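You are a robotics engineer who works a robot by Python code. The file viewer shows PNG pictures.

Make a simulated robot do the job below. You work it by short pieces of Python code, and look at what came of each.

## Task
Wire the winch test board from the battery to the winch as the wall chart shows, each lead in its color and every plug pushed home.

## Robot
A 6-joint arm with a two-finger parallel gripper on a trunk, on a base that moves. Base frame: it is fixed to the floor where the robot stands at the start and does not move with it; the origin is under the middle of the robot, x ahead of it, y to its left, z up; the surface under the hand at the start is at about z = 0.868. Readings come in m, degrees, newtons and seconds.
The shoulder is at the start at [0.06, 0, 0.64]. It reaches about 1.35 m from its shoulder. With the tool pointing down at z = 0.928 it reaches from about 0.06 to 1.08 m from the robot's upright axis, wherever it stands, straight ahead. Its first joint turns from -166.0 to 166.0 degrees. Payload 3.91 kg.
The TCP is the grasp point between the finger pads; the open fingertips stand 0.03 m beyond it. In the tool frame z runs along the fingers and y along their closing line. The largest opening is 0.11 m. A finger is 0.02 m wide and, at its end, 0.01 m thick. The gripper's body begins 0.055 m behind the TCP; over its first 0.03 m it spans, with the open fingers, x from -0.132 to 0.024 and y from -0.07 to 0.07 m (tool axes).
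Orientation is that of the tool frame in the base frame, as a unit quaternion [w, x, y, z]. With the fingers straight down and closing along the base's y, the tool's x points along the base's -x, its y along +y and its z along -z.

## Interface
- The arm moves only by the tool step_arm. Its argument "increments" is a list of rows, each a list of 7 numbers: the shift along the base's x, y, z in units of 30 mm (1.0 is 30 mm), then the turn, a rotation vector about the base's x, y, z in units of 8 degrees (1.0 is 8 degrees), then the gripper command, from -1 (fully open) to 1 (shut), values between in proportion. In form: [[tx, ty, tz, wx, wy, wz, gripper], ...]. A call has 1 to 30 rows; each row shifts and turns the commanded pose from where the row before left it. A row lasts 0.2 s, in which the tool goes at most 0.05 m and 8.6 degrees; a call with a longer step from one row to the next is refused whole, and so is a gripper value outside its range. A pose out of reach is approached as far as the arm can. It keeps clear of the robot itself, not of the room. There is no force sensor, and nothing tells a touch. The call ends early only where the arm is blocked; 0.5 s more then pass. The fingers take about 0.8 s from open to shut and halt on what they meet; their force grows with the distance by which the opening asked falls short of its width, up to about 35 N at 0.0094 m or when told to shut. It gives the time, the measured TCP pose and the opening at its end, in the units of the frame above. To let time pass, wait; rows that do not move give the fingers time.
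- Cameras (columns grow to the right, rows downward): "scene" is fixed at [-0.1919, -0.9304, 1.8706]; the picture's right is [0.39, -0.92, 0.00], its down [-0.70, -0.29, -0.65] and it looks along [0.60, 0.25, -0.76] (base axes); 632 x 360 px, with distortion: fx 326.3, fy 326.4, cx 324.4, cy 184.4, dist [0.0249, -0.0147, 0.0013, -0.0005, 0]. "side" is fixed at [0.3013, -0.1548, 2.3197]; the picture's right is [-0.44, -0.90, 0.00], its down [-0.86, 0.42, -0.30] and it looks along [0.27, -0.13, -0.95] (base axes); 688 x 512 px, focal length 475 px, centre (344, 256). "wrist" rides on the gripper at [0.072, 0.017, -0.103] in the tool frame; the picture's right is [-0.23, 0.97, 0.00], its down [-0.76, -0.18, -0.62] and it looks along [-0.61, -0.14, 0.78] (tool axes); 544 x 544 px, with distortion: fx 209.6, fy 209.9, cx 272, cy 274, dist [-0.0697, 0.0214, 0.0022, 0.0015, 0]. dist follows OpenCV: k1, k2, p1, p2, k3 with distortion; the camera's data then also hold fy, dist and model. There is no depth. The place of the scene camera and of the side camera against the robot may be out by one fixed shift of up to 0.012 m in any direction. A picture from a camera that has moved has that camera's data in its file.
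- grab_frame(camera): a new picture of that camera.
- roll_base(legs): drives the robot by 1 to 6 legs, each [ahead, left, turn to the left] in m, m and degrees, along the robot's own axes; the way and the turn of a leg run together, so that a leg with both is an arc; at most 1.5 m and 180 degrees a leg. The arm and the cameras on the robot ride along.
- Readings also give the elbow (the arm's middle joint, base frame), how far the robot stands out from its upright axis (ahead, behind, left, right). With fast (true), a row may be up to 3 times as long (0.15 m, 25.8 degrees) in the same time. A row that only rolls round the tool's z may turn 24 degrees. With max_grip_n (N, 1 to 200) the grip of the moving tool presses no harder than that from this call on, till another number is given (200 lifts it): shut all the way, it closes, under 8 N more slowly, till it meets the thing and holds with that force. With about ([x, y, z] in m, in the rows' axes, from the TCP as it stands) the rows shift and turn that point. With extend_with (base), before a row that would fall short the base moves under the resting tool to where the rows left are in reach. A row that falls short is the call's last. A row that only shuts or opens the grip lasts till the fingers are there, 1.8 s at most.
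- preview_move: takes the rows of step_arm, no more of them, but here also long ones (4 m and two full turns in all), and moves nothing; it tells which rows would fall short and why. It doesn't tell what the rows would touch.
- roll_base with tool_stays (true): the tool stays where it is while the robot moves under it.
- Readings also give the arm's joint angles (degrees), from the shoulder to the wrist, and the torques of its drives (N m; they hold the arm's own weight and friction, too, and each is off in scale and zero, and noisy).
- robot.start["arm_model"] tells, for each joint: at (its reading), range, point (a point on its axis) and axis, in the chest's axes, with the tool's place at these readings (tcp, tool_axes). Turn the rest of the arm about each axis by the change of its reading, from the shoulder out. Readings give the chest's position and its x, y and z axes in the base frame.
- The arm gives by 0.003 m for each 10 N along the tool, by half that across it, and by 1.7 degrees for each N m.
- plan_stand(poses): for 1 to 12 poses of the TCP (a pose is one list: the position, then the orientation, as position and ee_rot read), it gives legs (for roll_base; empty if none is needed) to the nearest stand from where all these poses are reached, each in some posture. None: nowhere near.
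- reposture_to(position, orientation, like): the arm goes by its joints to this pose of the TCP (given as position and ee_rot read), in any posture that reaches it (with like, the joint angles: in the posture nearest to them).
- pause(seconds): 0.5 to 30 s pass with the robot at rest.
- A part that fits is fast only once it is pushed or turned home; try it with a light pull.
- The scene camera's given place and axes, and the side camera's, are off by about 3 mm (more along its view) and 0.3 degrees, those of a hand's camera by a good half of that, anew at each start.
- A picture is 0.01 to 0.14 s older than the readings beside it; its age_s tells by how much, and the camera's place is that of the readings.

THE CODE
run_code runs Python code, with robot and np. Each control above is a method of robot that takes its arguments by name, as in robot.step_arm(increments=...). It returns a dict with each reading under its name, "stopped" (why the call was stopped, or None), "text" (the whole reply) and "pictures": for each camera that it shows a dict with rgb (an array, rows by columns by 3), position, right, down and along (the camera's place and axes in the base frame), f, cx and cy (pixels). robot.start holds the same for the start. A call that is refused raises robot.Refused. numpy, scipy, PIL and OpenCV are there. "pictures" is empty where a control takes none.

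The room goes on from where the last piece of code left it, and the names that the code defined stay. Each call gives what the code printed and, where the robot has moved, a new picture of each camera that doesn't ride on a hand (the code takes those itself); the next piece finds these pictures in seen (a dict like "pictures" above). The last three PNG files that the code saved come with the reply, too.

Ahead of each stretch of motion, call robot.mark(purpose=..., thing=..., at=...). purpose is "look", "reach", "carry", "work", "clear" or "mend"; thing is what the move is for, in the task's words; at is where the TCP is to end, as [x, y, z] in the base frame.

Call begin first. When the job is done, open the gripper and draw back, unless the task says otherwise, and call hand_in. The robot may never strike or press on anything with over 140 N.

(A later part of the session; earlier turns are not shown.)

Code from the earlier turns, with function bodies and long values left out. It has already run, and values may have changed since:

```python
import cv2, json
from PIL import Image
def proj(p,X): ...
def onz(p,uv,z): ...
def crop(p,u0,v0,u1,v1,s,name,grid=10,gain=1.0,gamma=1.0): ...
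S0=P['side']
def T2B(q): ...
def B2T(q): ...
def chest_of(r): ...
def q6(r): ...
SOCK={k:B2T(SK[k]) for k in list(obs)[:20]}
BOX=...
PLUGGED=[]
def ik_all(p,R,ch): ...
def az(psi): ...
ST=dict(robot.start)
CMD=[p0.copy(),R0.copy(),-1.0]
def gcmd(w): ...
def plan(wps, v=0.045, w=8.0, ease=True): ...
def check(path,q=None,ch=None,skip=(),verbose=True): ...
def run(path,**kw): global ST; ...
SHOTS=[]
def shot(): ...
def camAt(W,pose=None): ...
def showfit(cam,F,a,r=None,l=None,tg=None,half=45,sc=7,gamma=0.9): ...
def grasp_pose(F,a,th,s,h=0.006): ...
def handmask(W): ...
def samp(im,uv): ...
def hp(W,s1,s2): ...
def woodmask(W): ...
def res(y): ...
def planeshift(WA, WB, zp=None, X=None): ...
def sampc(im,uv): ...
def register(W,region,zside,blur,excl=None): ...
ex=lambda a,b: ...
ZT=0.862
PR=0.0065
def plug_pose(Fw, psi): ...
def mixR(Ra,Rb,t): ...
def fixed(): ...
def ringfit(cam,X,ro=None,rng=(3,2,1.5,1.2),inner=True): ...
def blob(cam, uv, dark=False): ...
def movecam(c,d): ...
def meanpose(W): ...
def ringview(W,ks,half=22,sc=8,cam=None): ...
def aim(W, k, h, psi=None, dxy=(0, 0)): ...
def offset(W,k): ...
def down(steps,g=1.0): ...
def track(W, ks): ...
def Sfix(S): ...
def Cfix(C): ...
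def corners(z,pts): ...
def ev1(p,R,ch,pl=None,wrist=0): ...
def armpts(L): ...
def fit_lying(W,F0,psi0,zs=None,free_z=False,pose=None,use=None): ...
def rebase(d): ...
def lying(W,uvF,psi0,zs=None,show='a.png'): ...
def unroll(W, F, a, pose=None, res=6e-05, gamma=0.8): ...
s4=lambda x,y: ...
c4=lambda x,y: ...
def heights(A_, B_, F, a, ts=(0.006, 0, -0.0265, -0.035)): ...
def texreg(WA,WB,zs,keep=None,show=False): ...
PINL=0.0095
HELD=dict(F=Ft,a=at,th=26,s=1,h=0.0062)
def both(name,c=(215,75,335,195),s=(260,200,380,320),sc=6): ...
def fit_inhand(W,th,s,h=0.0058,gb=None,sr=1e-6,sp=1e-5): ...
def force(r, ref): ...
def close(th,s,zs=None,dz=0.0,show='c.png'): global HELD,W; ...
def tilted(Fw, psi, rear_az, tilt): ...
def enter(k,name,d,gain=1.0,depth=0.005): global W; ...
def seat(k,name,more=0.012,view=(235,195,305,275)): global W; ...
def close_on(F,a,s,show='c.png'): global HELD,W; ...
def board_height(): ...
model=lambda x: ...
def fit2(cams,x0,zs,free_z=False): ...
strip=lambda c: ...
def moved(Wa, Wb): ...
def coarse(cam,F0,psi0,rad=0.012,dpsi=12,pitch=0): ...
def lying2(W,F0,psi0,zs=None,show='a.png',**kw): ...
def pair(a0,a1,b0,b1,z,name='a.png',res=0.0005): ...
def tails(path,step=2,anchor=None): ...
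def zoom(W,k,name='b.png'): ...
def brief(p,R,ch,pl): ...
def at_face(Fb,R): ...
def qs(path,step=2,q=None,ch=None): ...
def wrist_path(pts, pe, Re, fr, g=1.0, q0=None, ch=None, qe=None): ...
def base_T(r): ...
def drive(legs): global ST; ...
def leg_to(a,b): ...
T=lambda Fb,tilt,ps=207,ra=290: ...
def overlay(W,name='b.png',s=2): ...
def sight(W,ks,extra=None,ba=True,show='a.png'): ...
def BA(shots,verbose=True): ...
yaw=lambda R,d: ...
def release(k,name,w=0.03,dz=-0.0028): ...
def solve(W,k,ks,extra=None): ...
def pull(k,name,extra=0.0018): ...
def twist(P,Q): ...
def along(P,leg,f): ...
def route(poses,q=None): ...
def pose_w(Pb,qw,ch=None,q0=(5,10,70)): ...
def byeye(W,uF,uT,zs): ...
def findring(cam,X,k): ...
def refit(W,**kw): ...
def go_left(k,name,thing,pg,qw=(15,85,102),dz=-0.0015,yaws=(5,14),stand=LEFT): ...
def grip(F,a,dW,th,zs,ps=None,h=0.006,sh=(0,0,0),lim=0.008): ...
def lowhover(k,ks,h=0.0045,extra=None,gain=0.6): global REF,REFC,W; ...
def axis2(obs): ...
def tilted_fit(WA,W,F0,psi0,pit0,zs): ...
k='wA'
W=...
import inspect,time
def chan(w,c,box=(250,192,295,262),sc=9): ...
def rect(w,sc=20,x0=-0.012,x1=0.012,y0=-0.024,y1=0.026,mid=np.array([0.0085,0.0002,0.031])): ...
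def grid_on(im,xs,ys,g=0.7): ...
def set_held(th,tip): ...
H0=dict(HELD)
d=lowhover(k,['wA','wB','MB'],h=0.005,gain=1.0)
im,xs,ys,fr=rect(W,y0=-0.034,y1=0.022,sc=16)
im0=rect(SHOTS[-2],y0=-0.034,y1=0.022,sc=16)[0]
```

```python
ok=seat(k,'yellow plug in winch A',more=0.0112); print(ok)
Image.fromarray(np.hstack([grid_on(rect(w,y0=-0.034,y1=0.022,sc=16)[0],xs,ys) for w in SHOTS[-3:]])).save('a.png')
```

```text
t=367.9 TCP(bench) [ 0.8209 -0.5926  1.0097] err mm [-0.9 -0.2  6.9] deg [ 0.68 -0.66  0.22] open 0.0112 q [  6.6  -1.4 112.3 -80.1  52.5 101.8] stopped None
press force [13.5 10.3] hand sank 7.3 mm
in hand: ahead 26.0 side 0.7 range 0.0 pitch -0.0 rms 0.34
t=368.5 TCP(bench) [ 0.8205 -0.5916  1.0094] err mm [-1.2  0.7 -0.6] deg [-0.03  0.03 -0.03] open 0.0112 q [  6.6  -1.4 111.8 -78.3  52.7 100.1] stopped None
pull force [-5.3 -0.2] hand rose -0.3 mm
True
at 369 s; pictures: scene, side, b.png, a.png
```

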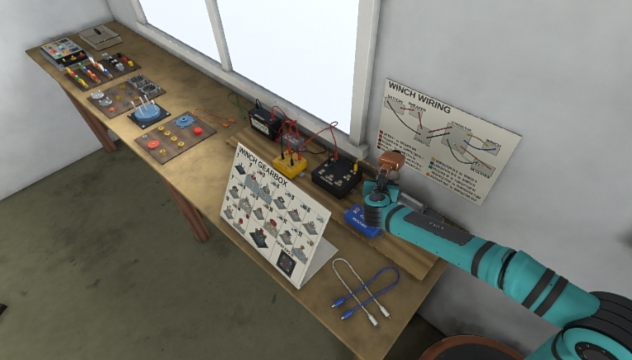

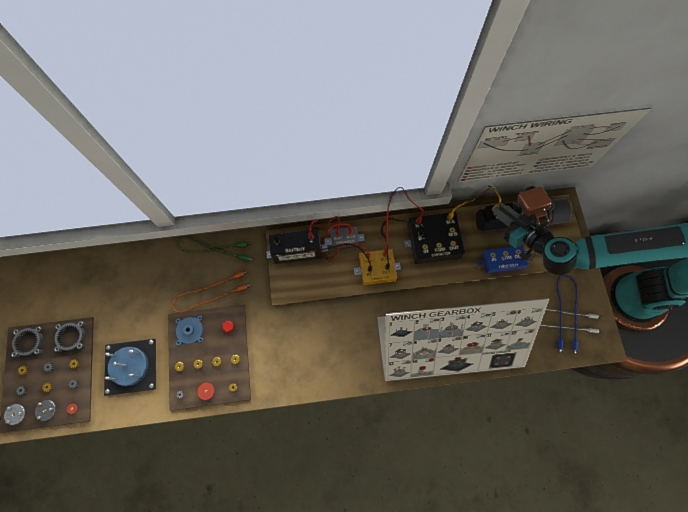

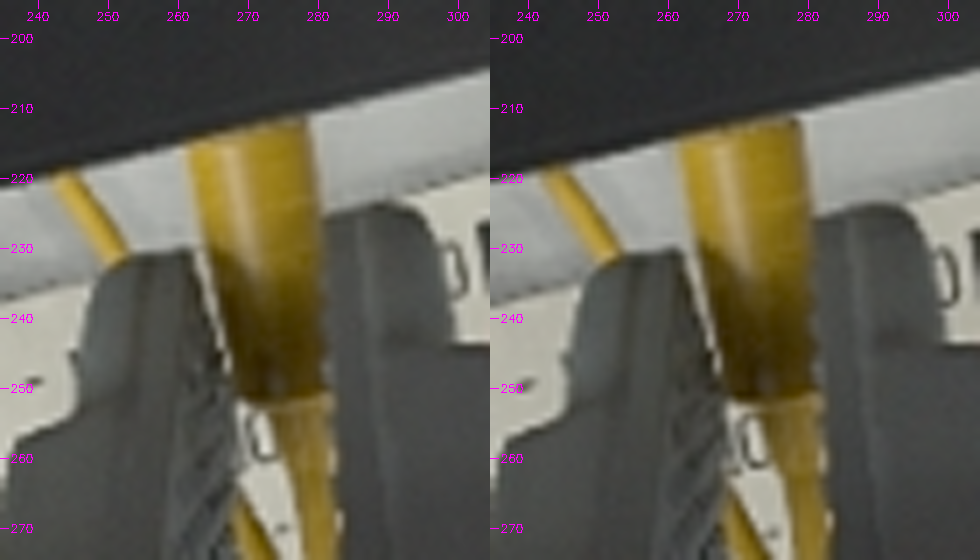

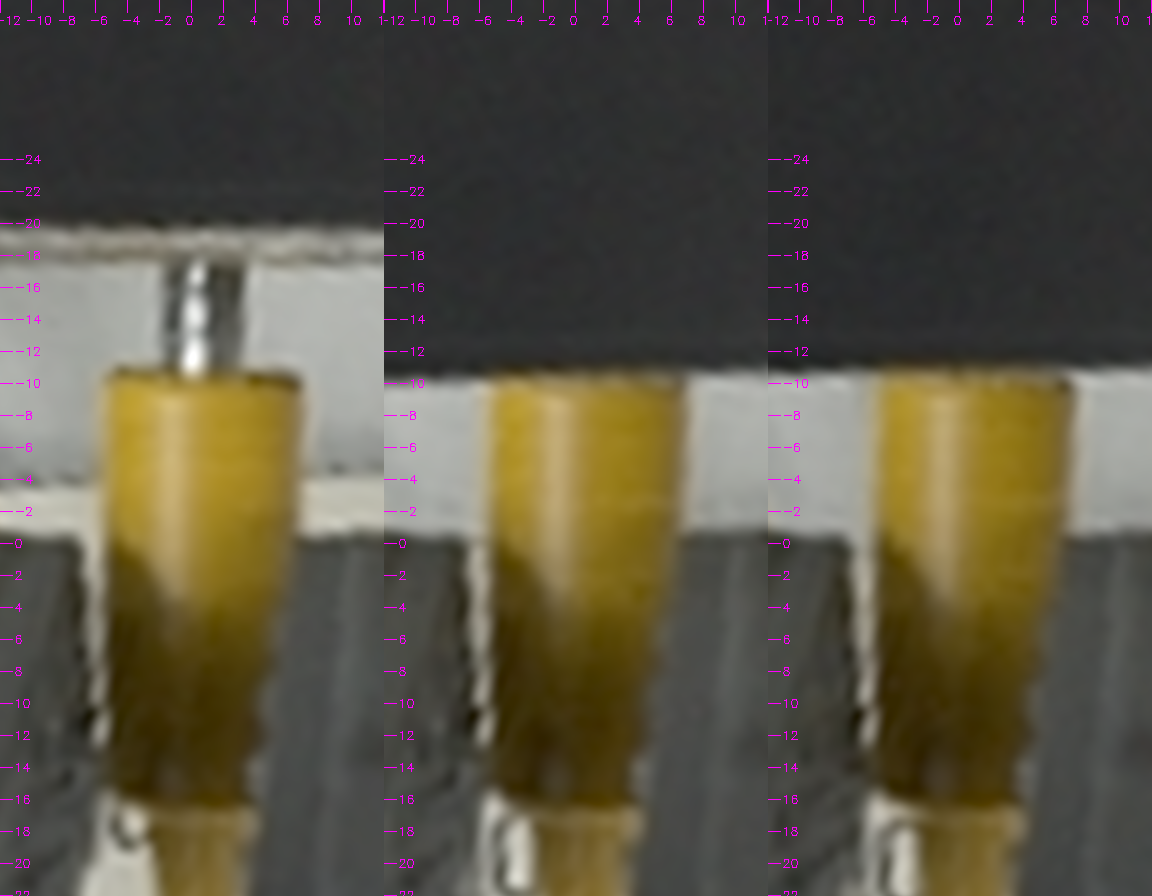

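```python
S,C=pair(0.34,0.70,-0.93,-0.58,ZT+PR,res=0.0005)
print(BOX if isinstance(BOX,dict) else BOX)
```

```text
{'table': ([0.357, -0.907, 0.76], [0.95, 1.9, 0.862]), 'wall': ([0.944, -3, 0], [1.2, 3, 3]), 'sill': ([0.894, -0.45, 0.954], [0.95, 1.4, 1.002]), 'frame': ([0.91, -0.42, 1.0], [0.95, -0.37, 2.2]), 'mull': ([0.91, 0.44, 1.0], [0.95, 0.5, 2.2]), 'board': ([0.66, -0.88, 0.85], [0.911, 0.134, 0.874]), 'battery': ([0.79, -0.036, 0.87], [0.856, 0.115, 0.967]), 'breaker': ([0.815, -0.16, 0.87], [0.872, -0.073, 0.91]), 'connector': ([0.687, -0.26, 0.87], [0.782, -0.152, 0.912]), 'contactor': ([0.737, -0.476, 0.87], [0.875, -0.323, 0.927]), 'winch': ([0.795, -0.85, 0.87], [0.885, -0.525, 0.965]), 'wbox': ([0.811, -0.641, 0.87], [0.862, -0.553, 0.982]), 'receiver': ([0.678, -0.672, 0.87], [0.744, -0.541, 0.909]), 'tray': ([0.385, 0.218, 0.86], [0.675, 0.455, 0.876]), 'gbase': ([0.45, 0.487, 0.86], [0.6, 0.64, 0.882]), 'tray2': ([0.385, 0.675, 0.86], [0.69, 1.0, 0.877]), 'gdisc': ([0.465, 0.503, 0.86], [0.585, 0.625, 0.902]), 'gpins': ([0.485, 0.523, 0.86], [0.567, 0.607, 0.985]), 'rings': ([0.42, 0.7, 0.86], [0.68, 1.0, 0.905]), 'rib00': ([0.5, -0.275, 0.86], [0.574, -0.265, 0.9]), 'rib01': ([0.5, -0.275, 0.86], [0.563, -0.265, 0.95]), 'rib02': ([0.5, -0.275, 0.86], [0.5489999999999999, -0.265, 1.0]), 'rib03': ([0.5, -0.275, 0.86], [0.5339999999999999, -0.265, 1.065]), 'rib10': ([0.5, -0.527, 0.86], [0.567, -0.517, 0.9]), 'rib11': ([0.5, -0.527, 0.86], [0.5559999999999999, -0.517, 0.95]), 'rib12': ([0.5, -0.527, 0.86], [0.5419999999999999, -0.517, 1.0]), 'rib13': ([0.5, -0.527, 0.86], [0.5269999999999999, -0.517, 1.065]), 'parts': ([0.4, 0.23, 0.86], [0.658, 0.44, 0.905])}
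at 369 s; pictures: a.png
```

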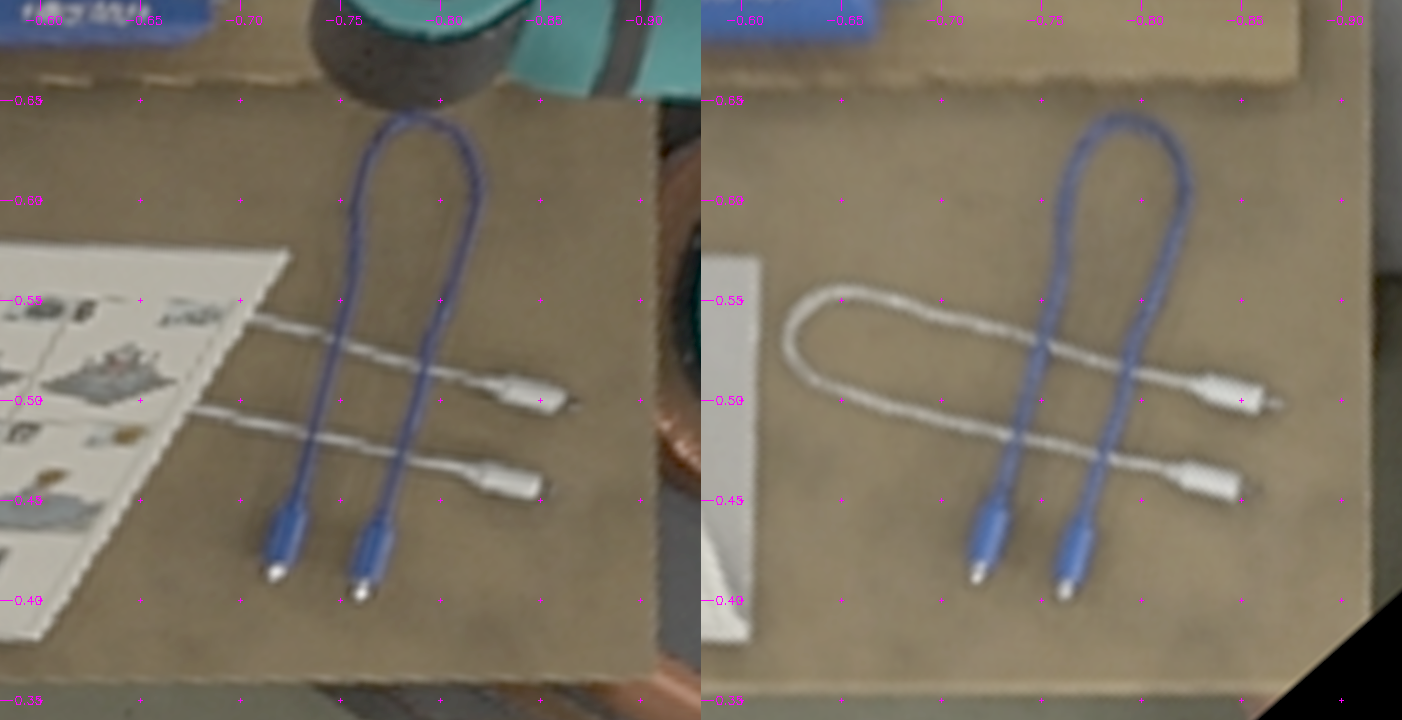

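```python
Fb=T2B([0.409,-0.763,ZT+PR]); ab=az(168); ch=chest_of(ST)
for th in (24,26,28):
    pg,Rg=grasp_pose(Fb,ab,th,1); print(th,ev1(pg,Rg,ch))
th=27; pg,Rg=grasp_pose(Fb,ab,th,1); ph=pg+[0,0,0.032]
g=gcmd(0.03); dz=-0.002; p0,R0=CMD[0]+[0,0,dz],CMD[1].copy()
p1=p0-R0[:,2]*0.025+[0,0,0.003]
C0=list(CMD); CMD[:]=[p1,R0,g]
qe=min([q for q in ik_all(ph,Rg,ch) if q[4]>0],key=lambda q:np.abs(q-q6(ST)).sum())
wp=wrist_path([T2B([0.755,-0.63,1.045]),T2B([0.66,-0.70,1.045]),T2B([0.55,-0.755,1.01]),T2B([0.46,-0.768,0.955])],ph,Rg,[.12,.4,.68,.92],g=g,qe=qe)
CMD[:]=C0
wps=[(p1,R0,g)]+wp
PL0=list(PLUGGED); path=plan(wps); check(path); qs(path,1)
```

```text
24 hand=27 housing/table | q=[ -9 -11 121  25  62 102] arm=119 wrist/table self=35
26 hand=22 housing/table | q=[ -8 -11 122  28  62 100] arm=117 wrist/table self=36
28 hand=17 housing/table | q=[ -7 -11 122  30  62  98] arm=115 wrist/table self=37
n=16 hand 38 fing/wbox@0 arm 80 wrist/card@1 self 34 jm 28 dq 8 min|j6| 55 q [ -8. -12. 119.  28.  65. 101.]
0 True [ 0.803 -0.602  1.019] [  5.  -3. 112. -78.  55. 100.] self 39 hand 38 fing/wbox arm 81 wrist/card
1 True [ 0.775 -0.618  1.037] [  3.  -5. 111. -70.  55.  99.] self 39 hand 69 fing/wbox arm 80 wrist/card
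2 True [ 0.749 -0.634  1.045] [  1.  -7. 111. -63.  56. 100.] self 39 hand 94 fing/winch arm 88 wrist/card
3 True [ 0.725 -0.652  1.045] [ -0.  -9. 111. -55.  57.  99.] self 38 hand 86 body/card arm 100 wrist/card
4 True [ 0.701 -0.671  1.045] [ -1. -11. 111. -47.  58.  99.] self 38 hand 87 body/card arm 115 wrist/card
5 True [ 0.677 -0.689  1.045] [ -2. -13. 111. -40.  58.  99.] self 38 hand 92 body/card arm 126 wrist/card
6 True [ 0.651 -0.705  1.045] [ -3. -14. 111. -33.  59. 100.] self 37 hand 95 body/card arm 136 wrist/card
7 True [ 0.623 -0.722  1.039] [ -5. -16. 112. -25.  61.  99.] self 36 hand 97 body/card arm 146 wrist/card
8 True [ 0.594 -0.738  1.029] [ -6. -17. 113. -17.  62. 100.] self 36 hand 105 body/card arm 155 wrist/card
9 True [ 0.566 -0.751  1.017] [ -6. -17. 114. -10.  62. 100.] self 36 hand 112 body/card arm 162 wrist/card
10 True [ 0.539 -0.757  1.005] [ -7. -17. 114.  -3.  62. 101.] self 35 hand 115 body/card arm 163 wrist/card
11 True [ 0.511 -0.762  0.991] [ -8. -16. 115.   4.  64. 101.] self 35 hand 115 body/card arm 160 wrist/card
12 True [ 0.485 -0.766  0.975] [ -8. -15. 116.  11.  64. 101.] self 34 hand 114 body/card arm 156 wrist/card
13 True [ 0.463 -0.768  0.958] [ -8. -14. 117.  18.  64. 101.] self 34 hand 92 housing/table arm 149 wrist/card
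14 True [ 0.445 -0.769  0.936] [ -8. -13. 119.  25.  65. 101.] self 34 hand 64 housing/table arm 140 wrist/card
15 True [ 0.438 -0.769  0.926] [ -8. -12. 119.  28.  65. 101.] self 34 hand 51 housing/table arm 134 wrist/card
at 369 s; pictures: none, as the robot has not moved
```

```python
release(k,'yellow plug in winch A',w=0.028,dz=dz)
robot.mark(purpose='reach',thing='blue lead, first plug',at=[float(v) for v in pg])
path=plan(wps); run(path[:3]); WA=shot(); run(path[3:]); W=shot()
F,a,dW=lying2(W,Fb,168)
Image.fromarray(np.hstack([WA['rgb'],W['rgb']])).save('b.png')
cam=camAt(WA,meanpose(WA)); u=proj(cam,T2B(SOCK['wA'])).astype(int); crop(WA,u[0]-50,u[1]-25,u[0]+50,u[1]+45,8,'c.png',gamma=0.7);
```

```text
t=369.2 TCP(bench) [ 0.8206 -0.5917  1.0096] err mm [-1.2  0.6  1.6] deg [-0.31 -0.37 -0.04] open 0.0284 q [  6.6  -1.4 112.  -79.   52.8 100.4] stopped None
t=370.4 TCP(bench) [ 0.7487 -0.6304  1.046 ] err mm [-0.8  3.2  1. ] deg [-0.22 -0.04 -0.04] open 0.0293 q [  0.9  -6.9 110.5 -63.   56.5  99.4] stopped None
t=374.3 TCP(bench) [ 0.438  -0.7672  0.9248] err mm [ 0.1  2.  -1. ] deg [-0.24 -0.01 -0.05] open 0.0293 q [ -7.6 -11.7 119.3  27.8  65.1 100.7] stopped None
face [ 0.4118 -0.763   0.8685] psi 164.5 rms 0.34 | by size dz -5.1 | pose-cmd [-0.1  1.  -0. ]
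at 374 s; pictures: scene, side, a.png, b.png, c.png
```

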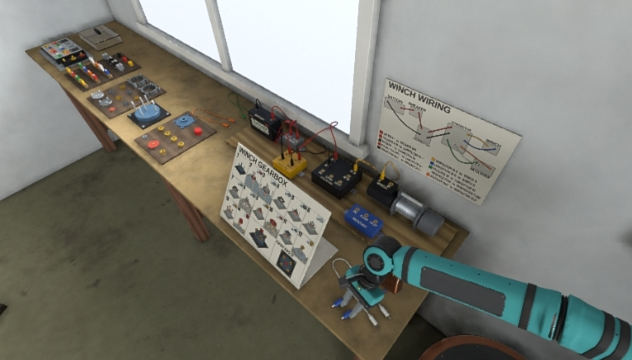

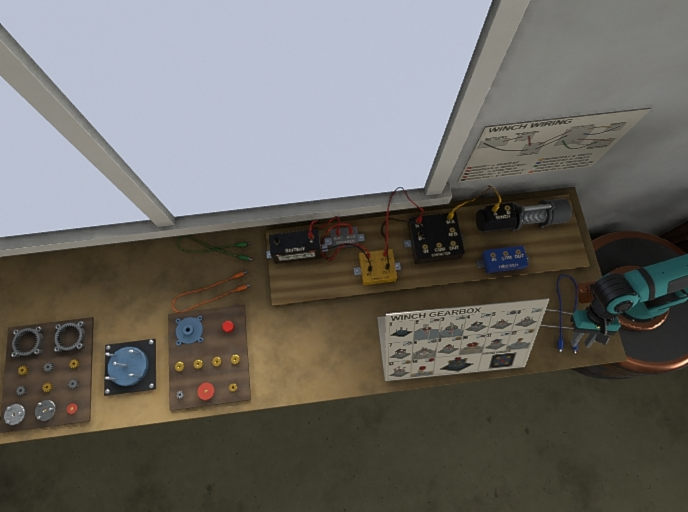

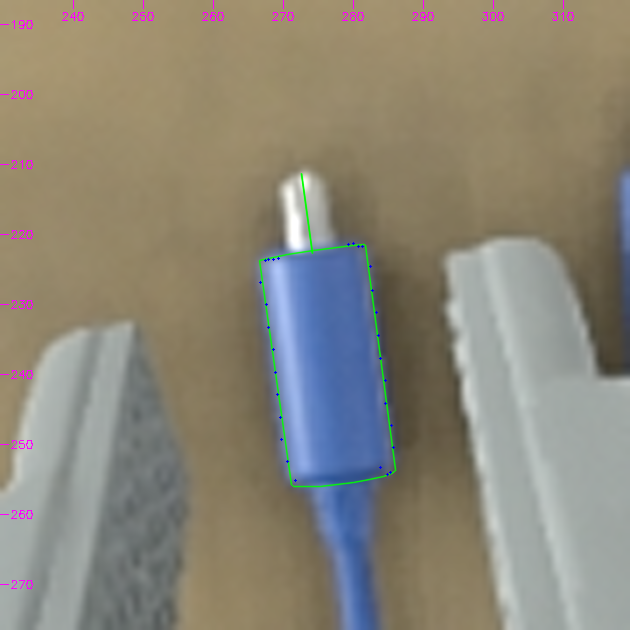

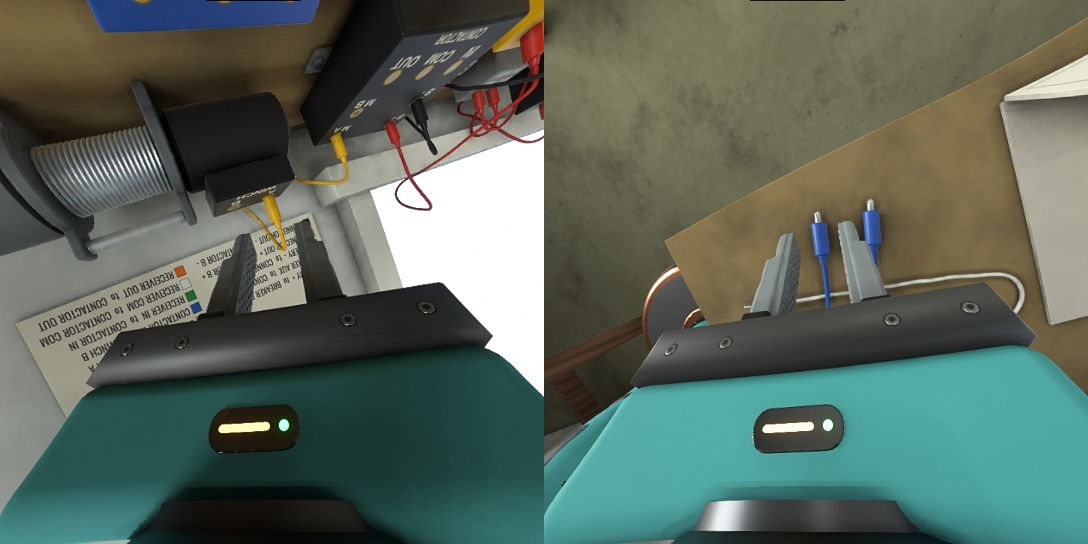

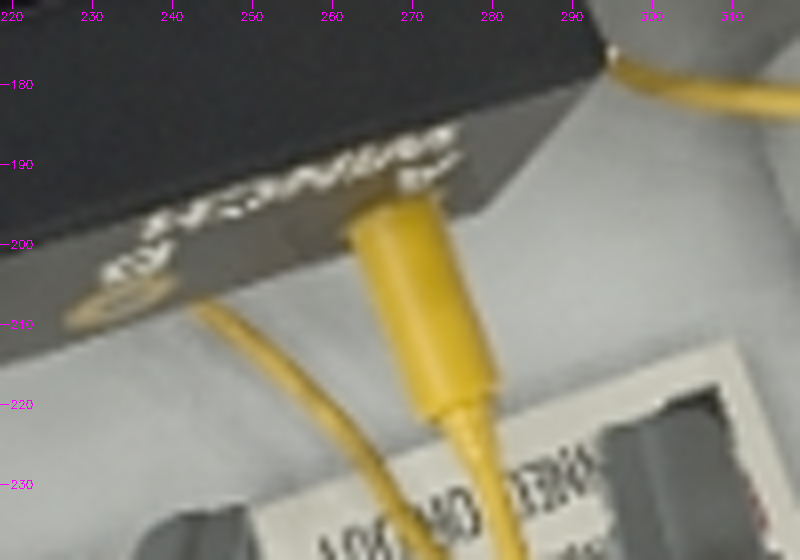

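```python
print(grip(F,a,dW,27,ZT,ps=166)); Wc=W
pe,Re,_=T([0.45,-0.615,1.36],35,191,275)
p0,R0=CMD[0].copy(),CMD[1].copy()
C0=list(CMD); CMD[:]=[p0+[0,0,0.03],R0,1.]
wp=wrist_path([T2B([0.465,-0.765,0.99]),T2B([0.47,-0.745,1.10]),T2B([0.455,-0.70,1.21]),T2B([0.44,-0.655,1.31])],pe,Re,[.08,.3,.56,.82])
CMD[:]=C0
wps=[(p0+[0,0,0.03],R0,1.)]+wp+[T([0.52,-0.585,1.36],35,191,272),T([0.55,-0.573,1.33],35,191,270)]
path=plan(wps,v=0.04); check(path); qs(path,2); tails(path)
```

```text
n=2 hand 19 housing/table@1 arm 116 wrist/table@1 self 35 jm 24 dq 2 min|j6| 61 q [ -7. -11. 123.  29.  61. 100.]
t=375.2 TCP(bench) [ 0.4396 -0.7681  0.8935] err mm [-0.8  3.6 -0.3] deg [-0.05 -0.36  0.2 ] open 0.0293 q [ -7.6 -11.5 122.4  28.1  61.1 100.5] stopped None
t=375.8 TCP(bench) [ 0.4392 -0.7687  0.8933] err mm [-1.1  3.1 -0.5] deg [-0.15 -0.48  0.22] open 0.0113 q [ -7.7 -11.5 122.4  28.1  61.1 100.7] stopped None
corner above surface 0.2 mm
in hand: ahead 20.5 side 0.2 range -0.0 pitch -0.0 rms 0.23
True
n=19 hand 40 housing/table@0 arm 137 wrist/table@0 self 7 jm 12 dq 8 min|j6| 63 q [-23.   6.  70. -74.  93. 112.]
0 True [ 0.44  -0.772  0.915] [ -7. -12. 121.  28.  63. 102.] self 35 hand 40 housing/table arm 137 wrist/table
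2 True [ 0.464 -0.765  0.986] [ -7. -14. 114.  20.  67. 103.] self 32 hand 110 body/card arm 149 wrist/card
4 True [ 0.469 -0.754  1.059] [-12. -14. 106.   5.  72. 105.] self 28 hand 106 body/card arm 158 wrist/card
6 True [ 0.468 -0.736  1.128] [-17. -12.  97. -10.  78. 106.] self 24 hand 122 body/card arm 188 wrist/card
8 True [ 0.458 -0.707  1.194] [-23.  -8.  88. -26.  85. 107.] self 20 hand 145 fing/card arm 224 elbow/wall
10 True [ 0.448 -0.678  1.256] [-27.  -3.  80. -42.  91. 109.] self 15 hand 186 fing/card arm 247 elbow/wall
12 True [ 0.439 -0.653  1.317] [-30.   2.  72. -58.  97. 109.] self 11 hand 219 fing/card arm 238 upper/table
14 True [ 0.427 -0.639  1.381] [-32.   7.  63. -73. 103. 110.] self 7 hand 268 fing/card arm 218 upper/table
16 True [ 0.487 -0.61   1.382] [-27.   7.  64. -74.  98. 109.] self 10 hand 241 body/card arm 217 upper/table
18 True [ 0.526 -0.594  1.352] [-23.   6.  70. -74.  93. 112.] self 12 hand 195 body/card arm 222 upper/table
[ 0.412 -0.764  0.89 ] tail az 346 el -0 | hand az 346 el 63 
[ 0.438 -0.757  0.959] tail az 348 el 5 | hand az 332 el 67 
[ 0.449 -0.745  1.027] tail az 352 el 17 | hand az 301 el 73 
[ 0.456 -0.725  1.093] tail az 352 el 30 | hand az 258 el 71 
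[ 0.454 -0.693  1.158] tail az 348 el 44 | hand az 234 el 60 
[ 0.454 -0.66   1.222] tail az 332 el 54 | hand az 222 el 47 
[ 0.453 -0.633  1.287] tail az 306 el 60 | hand az 214 el 33 
[ 0.449 -0.618  1.357] tail az 278 el 56 | hand az 207 el 20 
[ 0.511 -0.589  1.36 ] tail az 272 el 55 | hand az 205 el 17 
[ 0.55  -0.573  1.33 ] tail az 270 el 55 | hand az 205 el 16 
[ 0.55  -0.573  1.33 ] tail az 270 el 55 | hand az 205 el 16
at 376 s; pictures: scene, side, c.png
```

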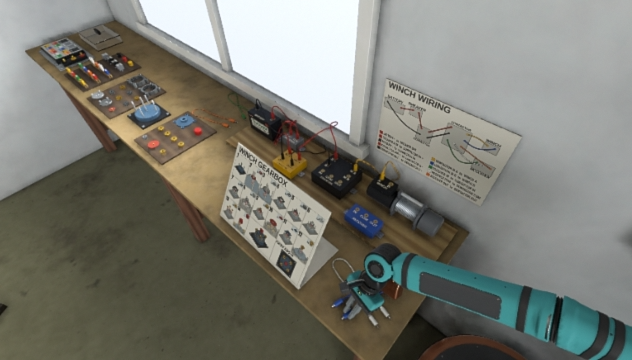

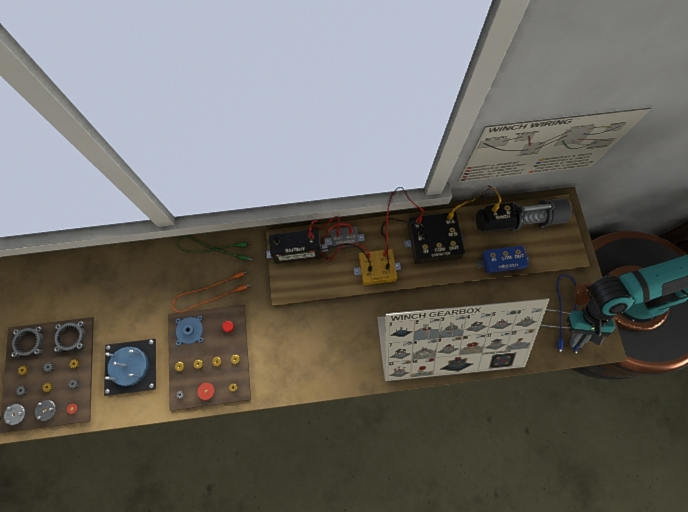

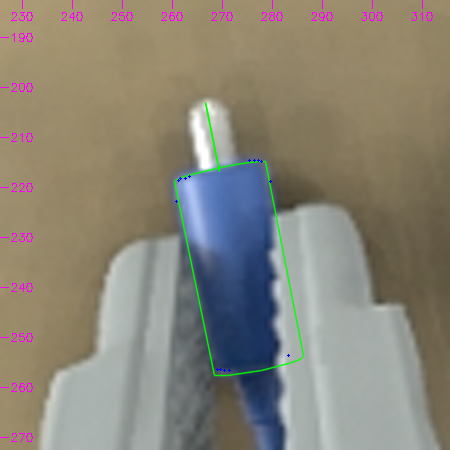

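```python
pe,Re,_=T([0.455,-0.62,1.355],35,203,278)
C0=list(CMD); CMD[:]=[p0+[0,0,0.03],R0,1.]
wp=wrist_path([T2B([0.465,-0.765,0.99]),T2B([0.465,-0.745,1.10]),T2B([0.45,-0.705,1.21]),T2B([0.44,-0.665,1.31])],pe,Re,[.08,.32,.6,.85])
CMD[:]=C0
wps=[(p0+[0,0,0.03],R0,1.)]+wp+[T([0.515,-0.59,1.36],35,196,273),T([0.55,-0.573,1.33],35,191,270)]
path=plan(wps,v=0.036); c=check(path)
if c['self']>0.008 and c['hand']>0.02:
    robot.mark(purpose='carry',thing='blue lead to contactor M B',at=[float(v) for v in plug_pose(T2B(SOCK['MB']),190)[0]])
    run(path); W=shot(); refit(W)
    S,C=both('a.png',c=(290,130,430,330),s=(460,200,620,400),sc=5); Image.fromarray(W['rgb']).save('b.png')
```

```text
n=20 hand 38 housing/table@0 arm 135 wrist/table@0 self 12 jm 22 dq 8 min|j6| 63 q [-23.   6.  70. -74.  93. 112.]
t=380.4 TCP(bench) [ 0.5217 -0.5922  1.3497] err mm [-3.8  2.  -1.8] deg [-0.14 -0.13  0.02] open 0.0113 q [-23.2   5.3  70.  -74.7  93.8 111.7] stopped None
in hand: ahead 20.8 side 0.3 range 0.0 pitch 0.0 rms 0.26
at 381 s; pictures: scene, side, a.png, b.png
```

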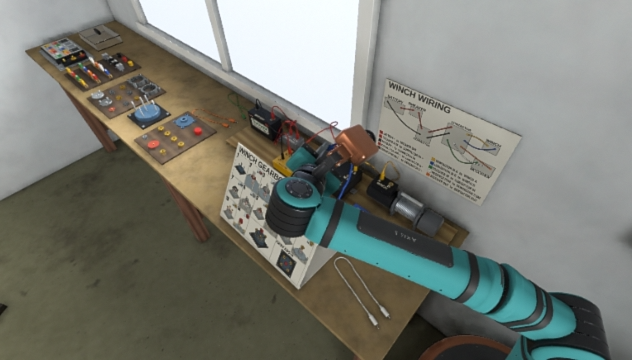

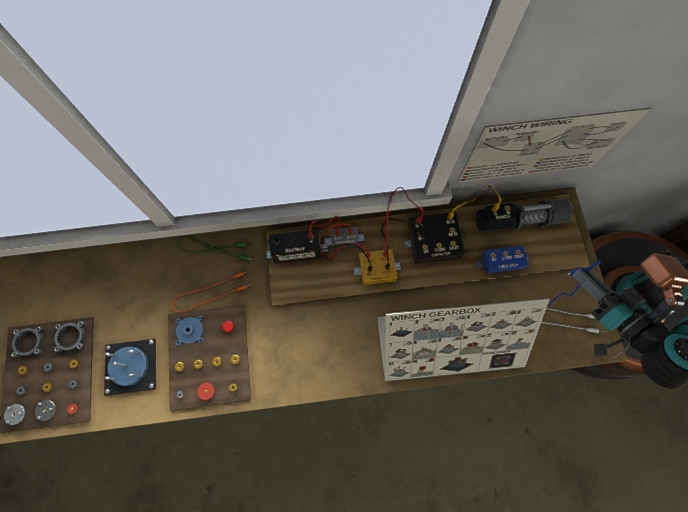

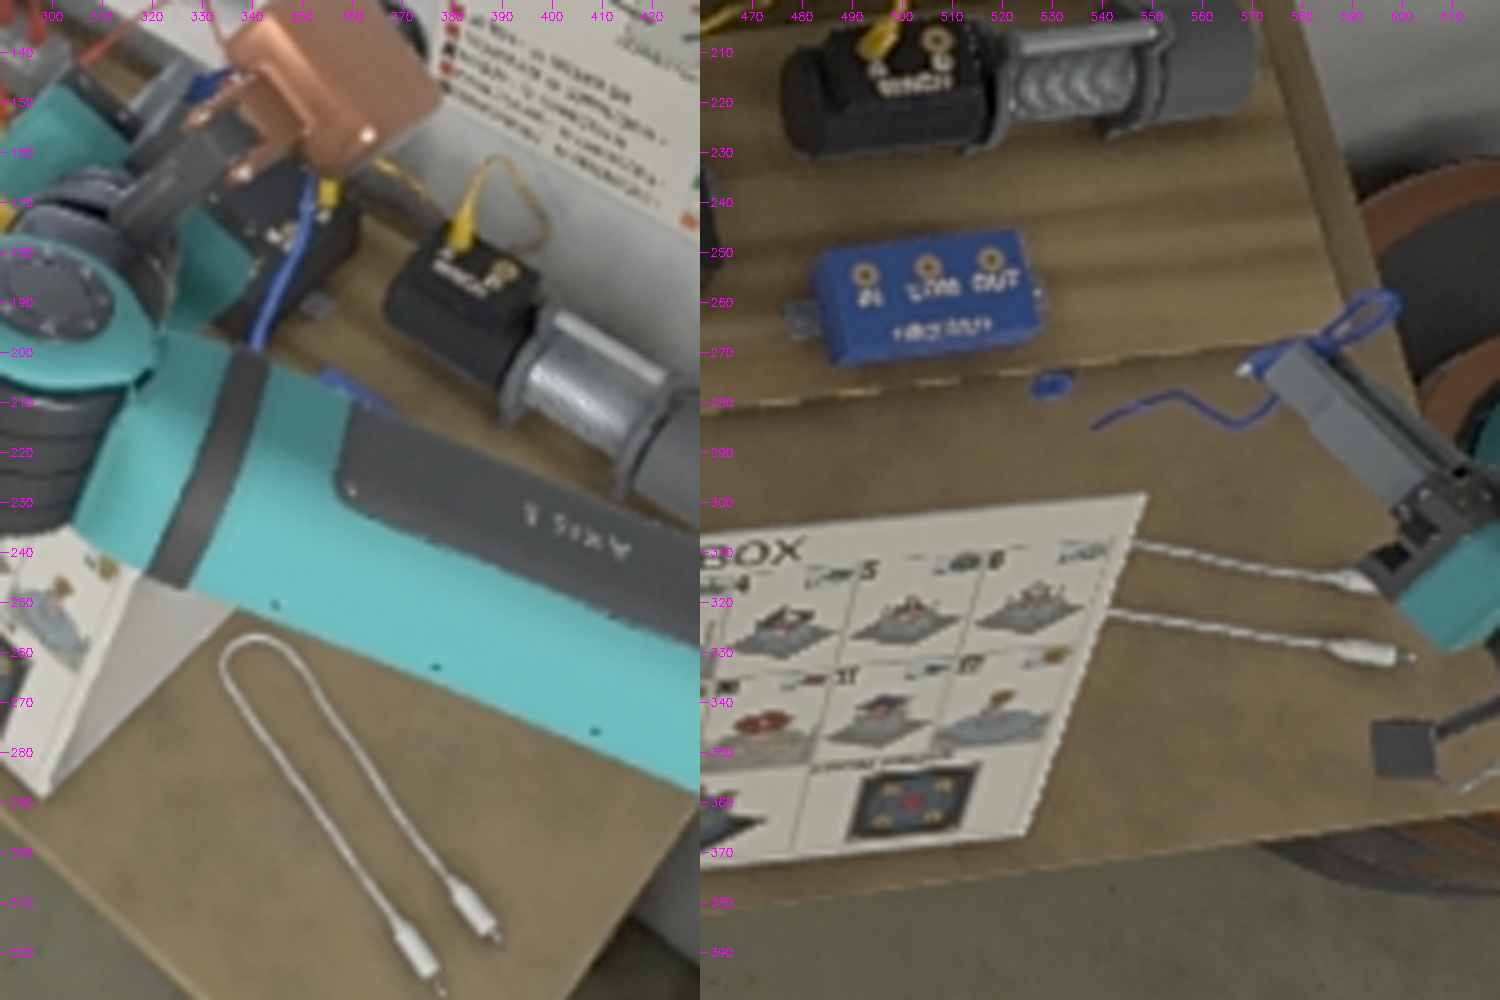

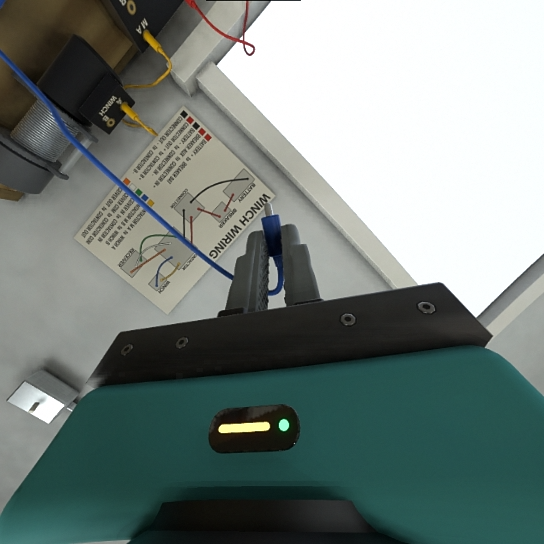

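```python
S,C=fixed(); crop(S,510,250,610,305,12,'a.png',gamma=0.7)
for z in (0.90,0.93,0.96,0.99): print(z,np.round(B2T(onz(Sfix(S),np.array([530,277.]),z)),3))
```

```text
0.9 [ 0.641 -0.669  0.9  ]
0.93 [ 0.635 -0.656  0.93 ]
0.96 [ 0.628 -0.643  0.96 ]
0.99 [ 0.622 -0.63   0.99 ]
at 384 s; pictures: a.png
```

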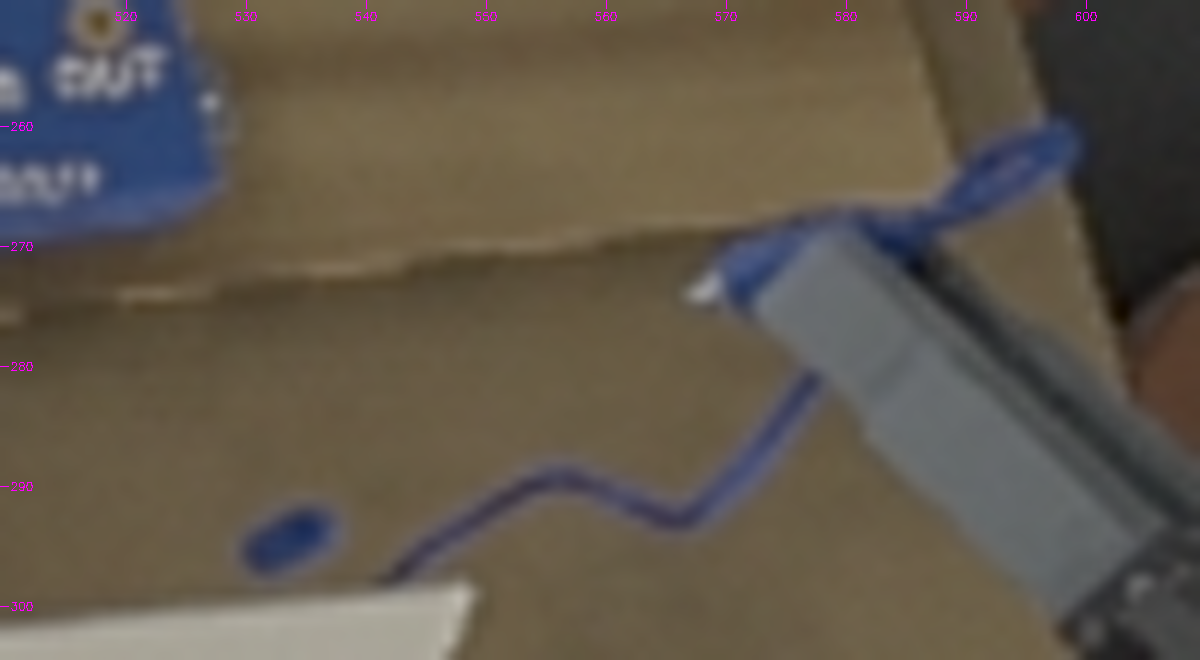

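```python
def blueblob(S,box=(505,255,560,305)):
    im=S['rgb'][box[1]:box[3],box[0]:box[2]].astype(float); m=cv2.GaussianBlur(im[...,2]-im[...,0],(0,0),1.5); m[:max(0,272-box[1]),:530-box[0]]=-99
    i=np.unravel_index(np.argmax(m),m.shape); return np.array([i[1]+box[0],i[0]+box[1]],float),m.max()
ims=[]
for i in range(8):
    S=robot.grab_frame(camera='side'); t=S.get('time'); S=S['pictures']['side']; u,m=blueblob(S); print(t,u,round(m),np.round(B2T(onz(Sfix(S),u,0.96)),3)); ims.append(crop(S,510,260,590,305,4,None,gamma=0.7)); time.sleep(0.1)
Image.fromarray(np.vstack([np.hstack(ims[:4]),np.hstack(ims[4:])])).save('a.png')
```

```text
None [532. 297.] 28 [ 0.568 -0.634  0.96 ]
None [557. 289.] -3 [ 0.583 -0.712  0.96 ]
None [539. 294.] 31 [ 0.575 -0.656  0.96 ]
None [531. 282.] 28 [ 0.613 -0.642  0.96 ]
None [526. 283.] 28 [ 0.612 -0.627  0.96 ]
None [529. 292.] 25 [ 0.584 -0.629  0.96 ]
None [555. 290.] -3 [ 0.581 -0.706  0.96 ]
None [541. 296.] 27 [ 0.568 -0.661  0.96 ]
at 388 s; pictures: a.png
```

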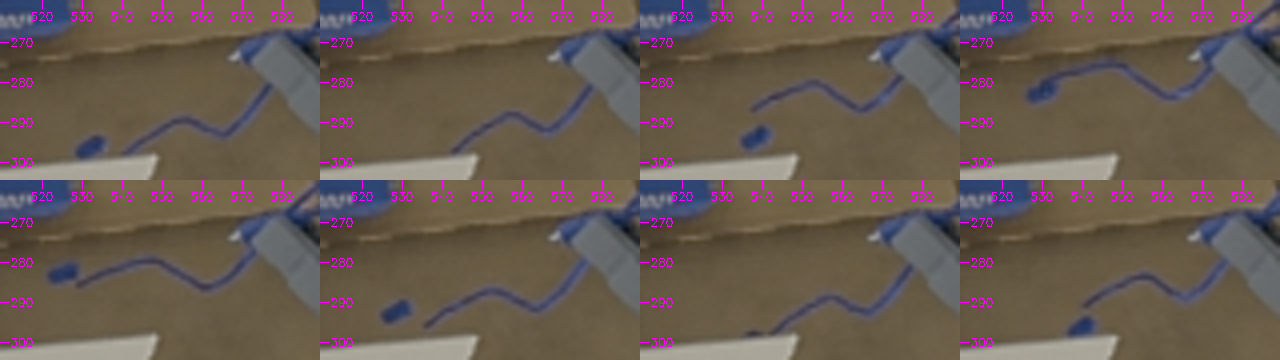

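```python
k='MB'; ch=chest_of(ST)
for ps in (175,185,195,205):
    for h in (0.0,0.036):
        p_,R_=plug_pose(T2B(SOCK[k]+[0,0,h]),ps); print(ps,h,ev1(p_,R_,ch))
ph,Rh=plug_pose(T2B(SOCK[k]+[0,0,0.036]),188)
wps=[T([0.548,-0.572,1.252],35,191,270),T([0.65,-0.545,1.212],34,202,275),T([0.74,-0.505,1.125],30,211,279),T([0.795,-0.472,1.05],20,200,276),T([0.812,-0.456,0.995],7,192,276),(ph,Rh,1.)]
path=plan(wps,v=0.03); check(path); qs(path,2)
```

```text
175 0.0 hand=30 fing/contactor | q=[  2  23  85 -63  86 107] arm=27 fore/card self=19
175 0.036 hand=64 fing/winch | q=[  2  22  82 -63  87 104] arm=22 fore/card self=19
185 0.0 hand=30 fing/contactor | q=[  2  19  90 -66  77 105] arm=29 fore/card self=26
185 0.036 hand=55 fing/winch | q=[  2  19  87 -65  78 101] arm=23 fore/card self=26
195 0.0 hand=30 fing/contactor | q=[  3  16  94 -68  67 102] arm=28 wrist/rib12 self=32
195 0.036 hand=47 fing/winch | q=[  3  15  92 -67  68  98] arm=28 wrist/rib13 self=32
205 0.0 hand=27 body/winch | q=[  4  13  99 -71  57  99] arm=35 wrist/rib12 self=38
205 0.036 hand=41 fing/winch | q=[  4  12  96 -69  58  95] arm=42 wrist/rib13 self=39
n=19 hand 15 cam/card@9 arm 6 wrist/card@13 self 11 jm 22 dq 5 min|j6| 51 q [  2.  17.  88. -66.  75. 101.]
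0 True [ 0.525 -0.594  1.336] [-23.   5.  72. -74.  93. 114.] self 12 hand 181 body/card arm 224 upper/table
2 True [ 0.524 -0.593  1.278] [-23.   3.  80. -74.  91. 120.] self 11 hand 130 body/card arm 189 wrist/card
4 True [ 0.568 -0.584  1.251] [-19.   1.  87. -75.  81. 120.] self 18 hand 91 body/card arm 140 wrist/card
6 True [ 0.622 -0.572  1.236] [-13.  -1.  91. -76.  72. 119.] self 24 hand 69 cam/card arm 106 wrist/card
8 True [ 0.667 -0.557  1.203] [ -8.  -2.  95. -77.  63. 118.] self 30 hand 25 cam/card arm 75 wrist/card
10 True [ 0.705 -0.54   1.164] [ -3.  -2.  99. -79.  54. 119.] self 35 hand 24 cam/card arm 38 wrist/card
12 True [ 0.741 -0.519  1.123] [ -0.   1.  99. -78.  53. 117.] self 36 hand 63 cam/card arm 12 wrist/card
14 True [ 0.77  -0.493  1.081] [  2.   6.  96. -74.  58. 114.] self 34 hand 93 cam/rib13 arm 9 wrist/card
16 True [ 0.787 -0.468  1.032] [  2.  13.  91. -68.  68. 105.] self 31 hand 71 fing/winch arm 22 wrist/card
18 True [ 0.79  -0.456  0.993] [  2.  17.  88. -66.  75. 101.] self 28 hand 53 fing/winch arm 24 fore/card
at 388 s; pictures: none, as the robot has not moved
```

```python
ph,Rh=plug_pose(T2B(SOCK[k]+[0,0,0.036]),204)
wps=[T([0.548,-0.572,1.252],35,191,270),T([0.66,-0.548,1.222],34,204,275),T([0.765,-0.512,1.135],29,215,279),T([0.812,-0.476,1.055],18,211,278),T([0.816,-0.457,0.995],6,206,278),(ph,Rh,1.)]
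path=plan(wps,v=0.03); c=check(path); qs(path,2)
```

```text
n=19 hand 39 cam/card@9 arm 40 wrist/rib13@18 self 11 jm 22 dq 6 min|j6| 45 q [  3.  12.  96. -69.  59.  96.]
0 True [ 0.525 -0.594  1.335] [-23.   5.  73. -74.  93. 114.] self 12 hand 180 body/card arm 224 upper/table
2 True [ 0.524 -0.593  1.275] [-23.   3.  81. -74.  91. 120.] self 11 hand 127 body/card arm 187 wrist/card
4 True [ 0.576 -0.585  1.256] [-18.  -0.  87. -75.  80. 119.] self 19 hand 96 body/card arm 140 wrist/card
6 True [ 0.634 -0.575  1.244] [-12.  -2.  92. -76.  69. 117.] self 27 hand 69 cam/card arm 112 wrist/card
8 True [ 0.684 -0.562  1.215] [ -6.  -4.  96. -77.  59. 116.] self 33 hand 39 cam/card arm 87 wrist/card
10 True [ 0.728 -0.548  1.177] [ -1.  -3. 100. -80.  49. 116.] self 38 hand 51 cam/card arm 64 wrist/card
12 True [ 0.765 -0.528  1.134] [  3.  -1. 101. -80.  45. 114.] self 41 hand 91 cam/card arm 53 wrist/card
14 True [ 0.791 -0.502  1.088] [  5.   3. 100. -77.  46. 109.] self 41 hand 78 body/plug wA arm 49 wrist/card
16 True [ 0.794 -0.475  1.034] [  4.   8.  97. -71.  54. 100.] self 40 hand 62 body/wbox arm 45 wrist/card
18 True [ 0.792 -0.462  0.993] [  3.  12.  96. -69.  59.  96.] self 38 hand 41 fing/winch arm 40 wrist/rib13
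at 388 s; pictures: none, as the robot has not moved
```

```python
robot.pause(seconds=4)
run(path); W=shot(); d=solve(W,k,['MB','kOUT','kCOM','kIN'])
S,C=both('a.png',c=(290,130,430,330),s=(420,170,620,370),sc=4); Image.fromarray(W['rgb']).save('b.png')
```

```text
t=398.9 TCP(bench) [ 0.7923 -0.4619  0.9932] err mm [0.2 0.4 0.5] deg [-0.14 -0.21  0.19] open 0.0113 q [  3.4  11.8  95.7 -68.8  59.2  95.3] stopped None
MB [-1.2 -1.7] r 7.0 e 0.06 f 0.97; kOUT [-0.9 -2.6] r 7.0 e 0.06 f 1.00; kCOM [-0.8 -2.9] r 7.0 e 0.06 f 1.00; kIN [-0.2 -3.1] r 6.9 e 0.08 f 1.00; 
Traceback (most recent call last):
  File "code55", line 35, in BA
    r=f(x); J=jac(x) if it<2 else J
  File "code55", line 17, in f
    d=x[iF+6*j:iF+6*j+6]; e.append((proj(movecam(c,d),XS)-0.5-FO2[j])/FW[j]); e+=[d[:3]/0.007,d[3:]/np.radians(0.3)]
                                         ~~~~~~~^^^^^
  File "code29", line 7, in movecam
    R=Rot.from_rotvec(d[3:6]).as_matrix()@Rc(c); return dict(c,position=c['position']+d[:3],right=R[:,0],down=R[:,1],along=R[:,2])
                                          ~~^^^
  File "code2", line 8, in Rc
    R=np.array([p['right'],p['down'],p['along']],float).T
                ~^^^^^^^^^
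TypeError: list indices must be integers or slices, not str
at 399 s; pictures: scene, side
```

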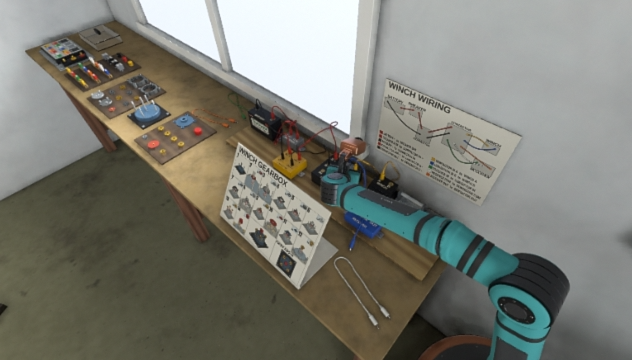

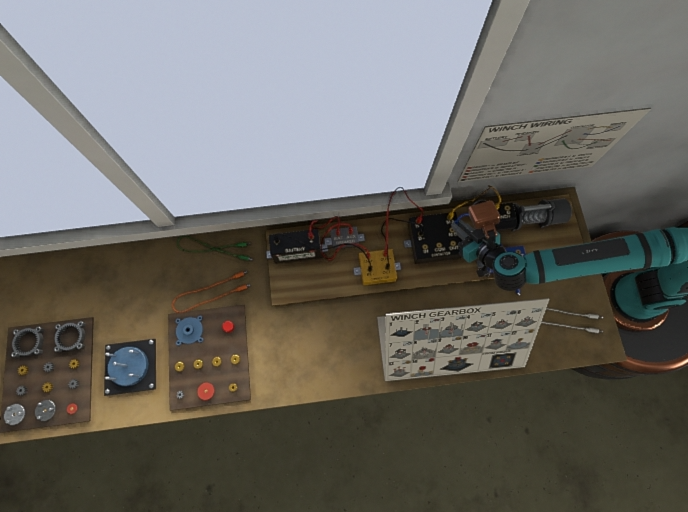

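```python
C0=robot.start['pictures']['scene']; print(C0['position'],S0['position'])
import types,dis
def gl(co):
    s={i.argval for i in dis.get_instructions(co) if i.opname=='LOAD_GLOBAL'}
    for c_ in co.co_consts:
        if isinstance(c_,types.CodeType): s|=gl(c_)
    return s
used={}
for n_,v_ in list(globals().items()):
    if isinstance(v_,types.FunctionType) and v_.__globals__ is globals():
        for x_ in gl(v_.__code__):
            if x_ in globals() and not callable(globals()[x_]) and not isinstance(globals()[x_],types.ModuleType): used.setdefault(x_,[]).append(n_)
print({k_:v_[:3] for k_,v_ in used.items()})
d=solve(W,k,['MB','kOUT','kCOM','kIN'])
S,C=both('a.png',c=(290,130,430,330),s=(420,170,620,370),sc=4); Image.fromarray(W['rgb']).save('b.png')
```

```text
[-0.1919 -0.9304  1.8706] [ 0.3013 -0.1548  2.3197]
{'RT': ['T2B', 'B2T'], 'X': ['res'], 'hb': ['res'], 'A_': ['res'], 'B_': ['res'], 'ha': ['res'], 'CH0': ['chest_at'], 'JP': ['fk', 'ik', 'ik_all'], 'JA': ['fk', 'ik', 'ik_all'], 'TCP0': ['fk'], 'TA0': ['fk'], 'J0': ['fk', 'ik_all'], 'JI': ['q6'], 'ARC': ['armpts'], 'ARL': ['armpts'], 'ARR': ['armpts'], 'SOCK': ['overlay', 'envdist', 'ins_pose'], 'cu': ['envdist'], 'cBL': ['envdist'], 'cL1': ['envdist'], 'PLUGGED': ['envdist', 'release'], 'cL2': ['envdist'], 'BOX': ['envdist'], 'cw': ['envdist'], 'cn': ['envdist'], 'HR': ['clear_hand', 'clear_self'], 'HN': ['clear_hand'], 'HX': ['clear_hand', 'clear_self'], 'AN': ['clear_arm'], 'L1': ['ik_all'], 'L2': ['ik_all'], 'LT': ['ik_all'], 'JR': ['jmargin'], 'EZ': ['pick_pose', 'dirT', 'grasp_pose'], 'HSEL': ['clear_self'], 'CMD': ['plan', 'rows_of', 'report'], 'ST': ['check', 'shot', 'pull'], 'robot': ['run', 'shot', 'fixed'], 'LOG': ['run'], 'SHOTS': ['shot', 'rebase', 'seat'], 'WT': ['camT'], 'RCT': ['camT',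 'meanpose'], 'CT': ['camT', 'meanpose'], 'XC': ['camTool', 'rel', '_BA'], 'PLn': ['outline', 'drawplug', 'fit_inhand'], 'PR': ['outline', 'drawplug', 'model'], 'PINL': ['drawplug', 'offset', 'lowhover'], 'ZT': ['model', 'planeshift', 'fit_lying'], 'GB': ['grasp_pose', 'fit_inhand', 'close'], 'Ssm': ['register'], 'S0': ['register', '_BA'], 'HELD': ['plug_pose', 'offset', 'solve'], 'RO': ['ringfit', 'ringview'], 'SFIX': ['Sfix', 'f'], 'CFIX': ['Cfix'], 'Sx': ['corners'], 'BASH': ['solve'], 'REF': ['pull', 'enter', 'seat'], 'W': ['close', 'lowhover', 'enter'], 'REFC': ['_pull0'], 'FW': ['_BA'], 'KS': ['_BA'], 'FOBS': ['_BA'], 'SAMEB': ['_BA'], 'FO': ['_BA'], 'SPAN': ['_BA'], 'SAMEA': ['_BA'], 'SOCK0': ['_BA'], 'COMP': ['_BA', '_findring'], 'C0': ['_BA'], 'MID': ['go_left'], 'ct0': ['rect'], 'Cc': ['rect']}
MB [-1.2 -1.7] r 7.0 e 0.06 f 0.97; kOUT [-0.9 -2.6] r 7.0 e 0.06 f 1.00; kCOM [-0.8 -2.9] r 7.0 e 0.06 f 1.00; kIN [-0.2 -3.1] r 6.9 e 0.08 f 1.00; 
rms 0.63 mount [ 0.6 -1.4  1.2] [ 0.17 -0.14 -0.05] scale 0.0021
shot 136 d [0.4 0.3 0.9] [ 0.22 -0.    0.03] {'MB': (0.1, -0.0), 'kOUT': (-0.2, -0.1), 'kCOM': (0.1, 0.1), 'kIN': (-0.0, 0.2)}
in hand: ahead 21.1 side 0.5 range 0.0 pitch -0.0 rms 0.21
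pin tip - socket (mm) [ 0.8  0.7 27.5] toward hand -1.0 sideways -0.4 axis [0.2 0. ]
sigma [0.4 0.2 0.2] pose-cmd [0.6 0.6 1.4]
at 399 s; pictures: c.png, a.png, b.png
```

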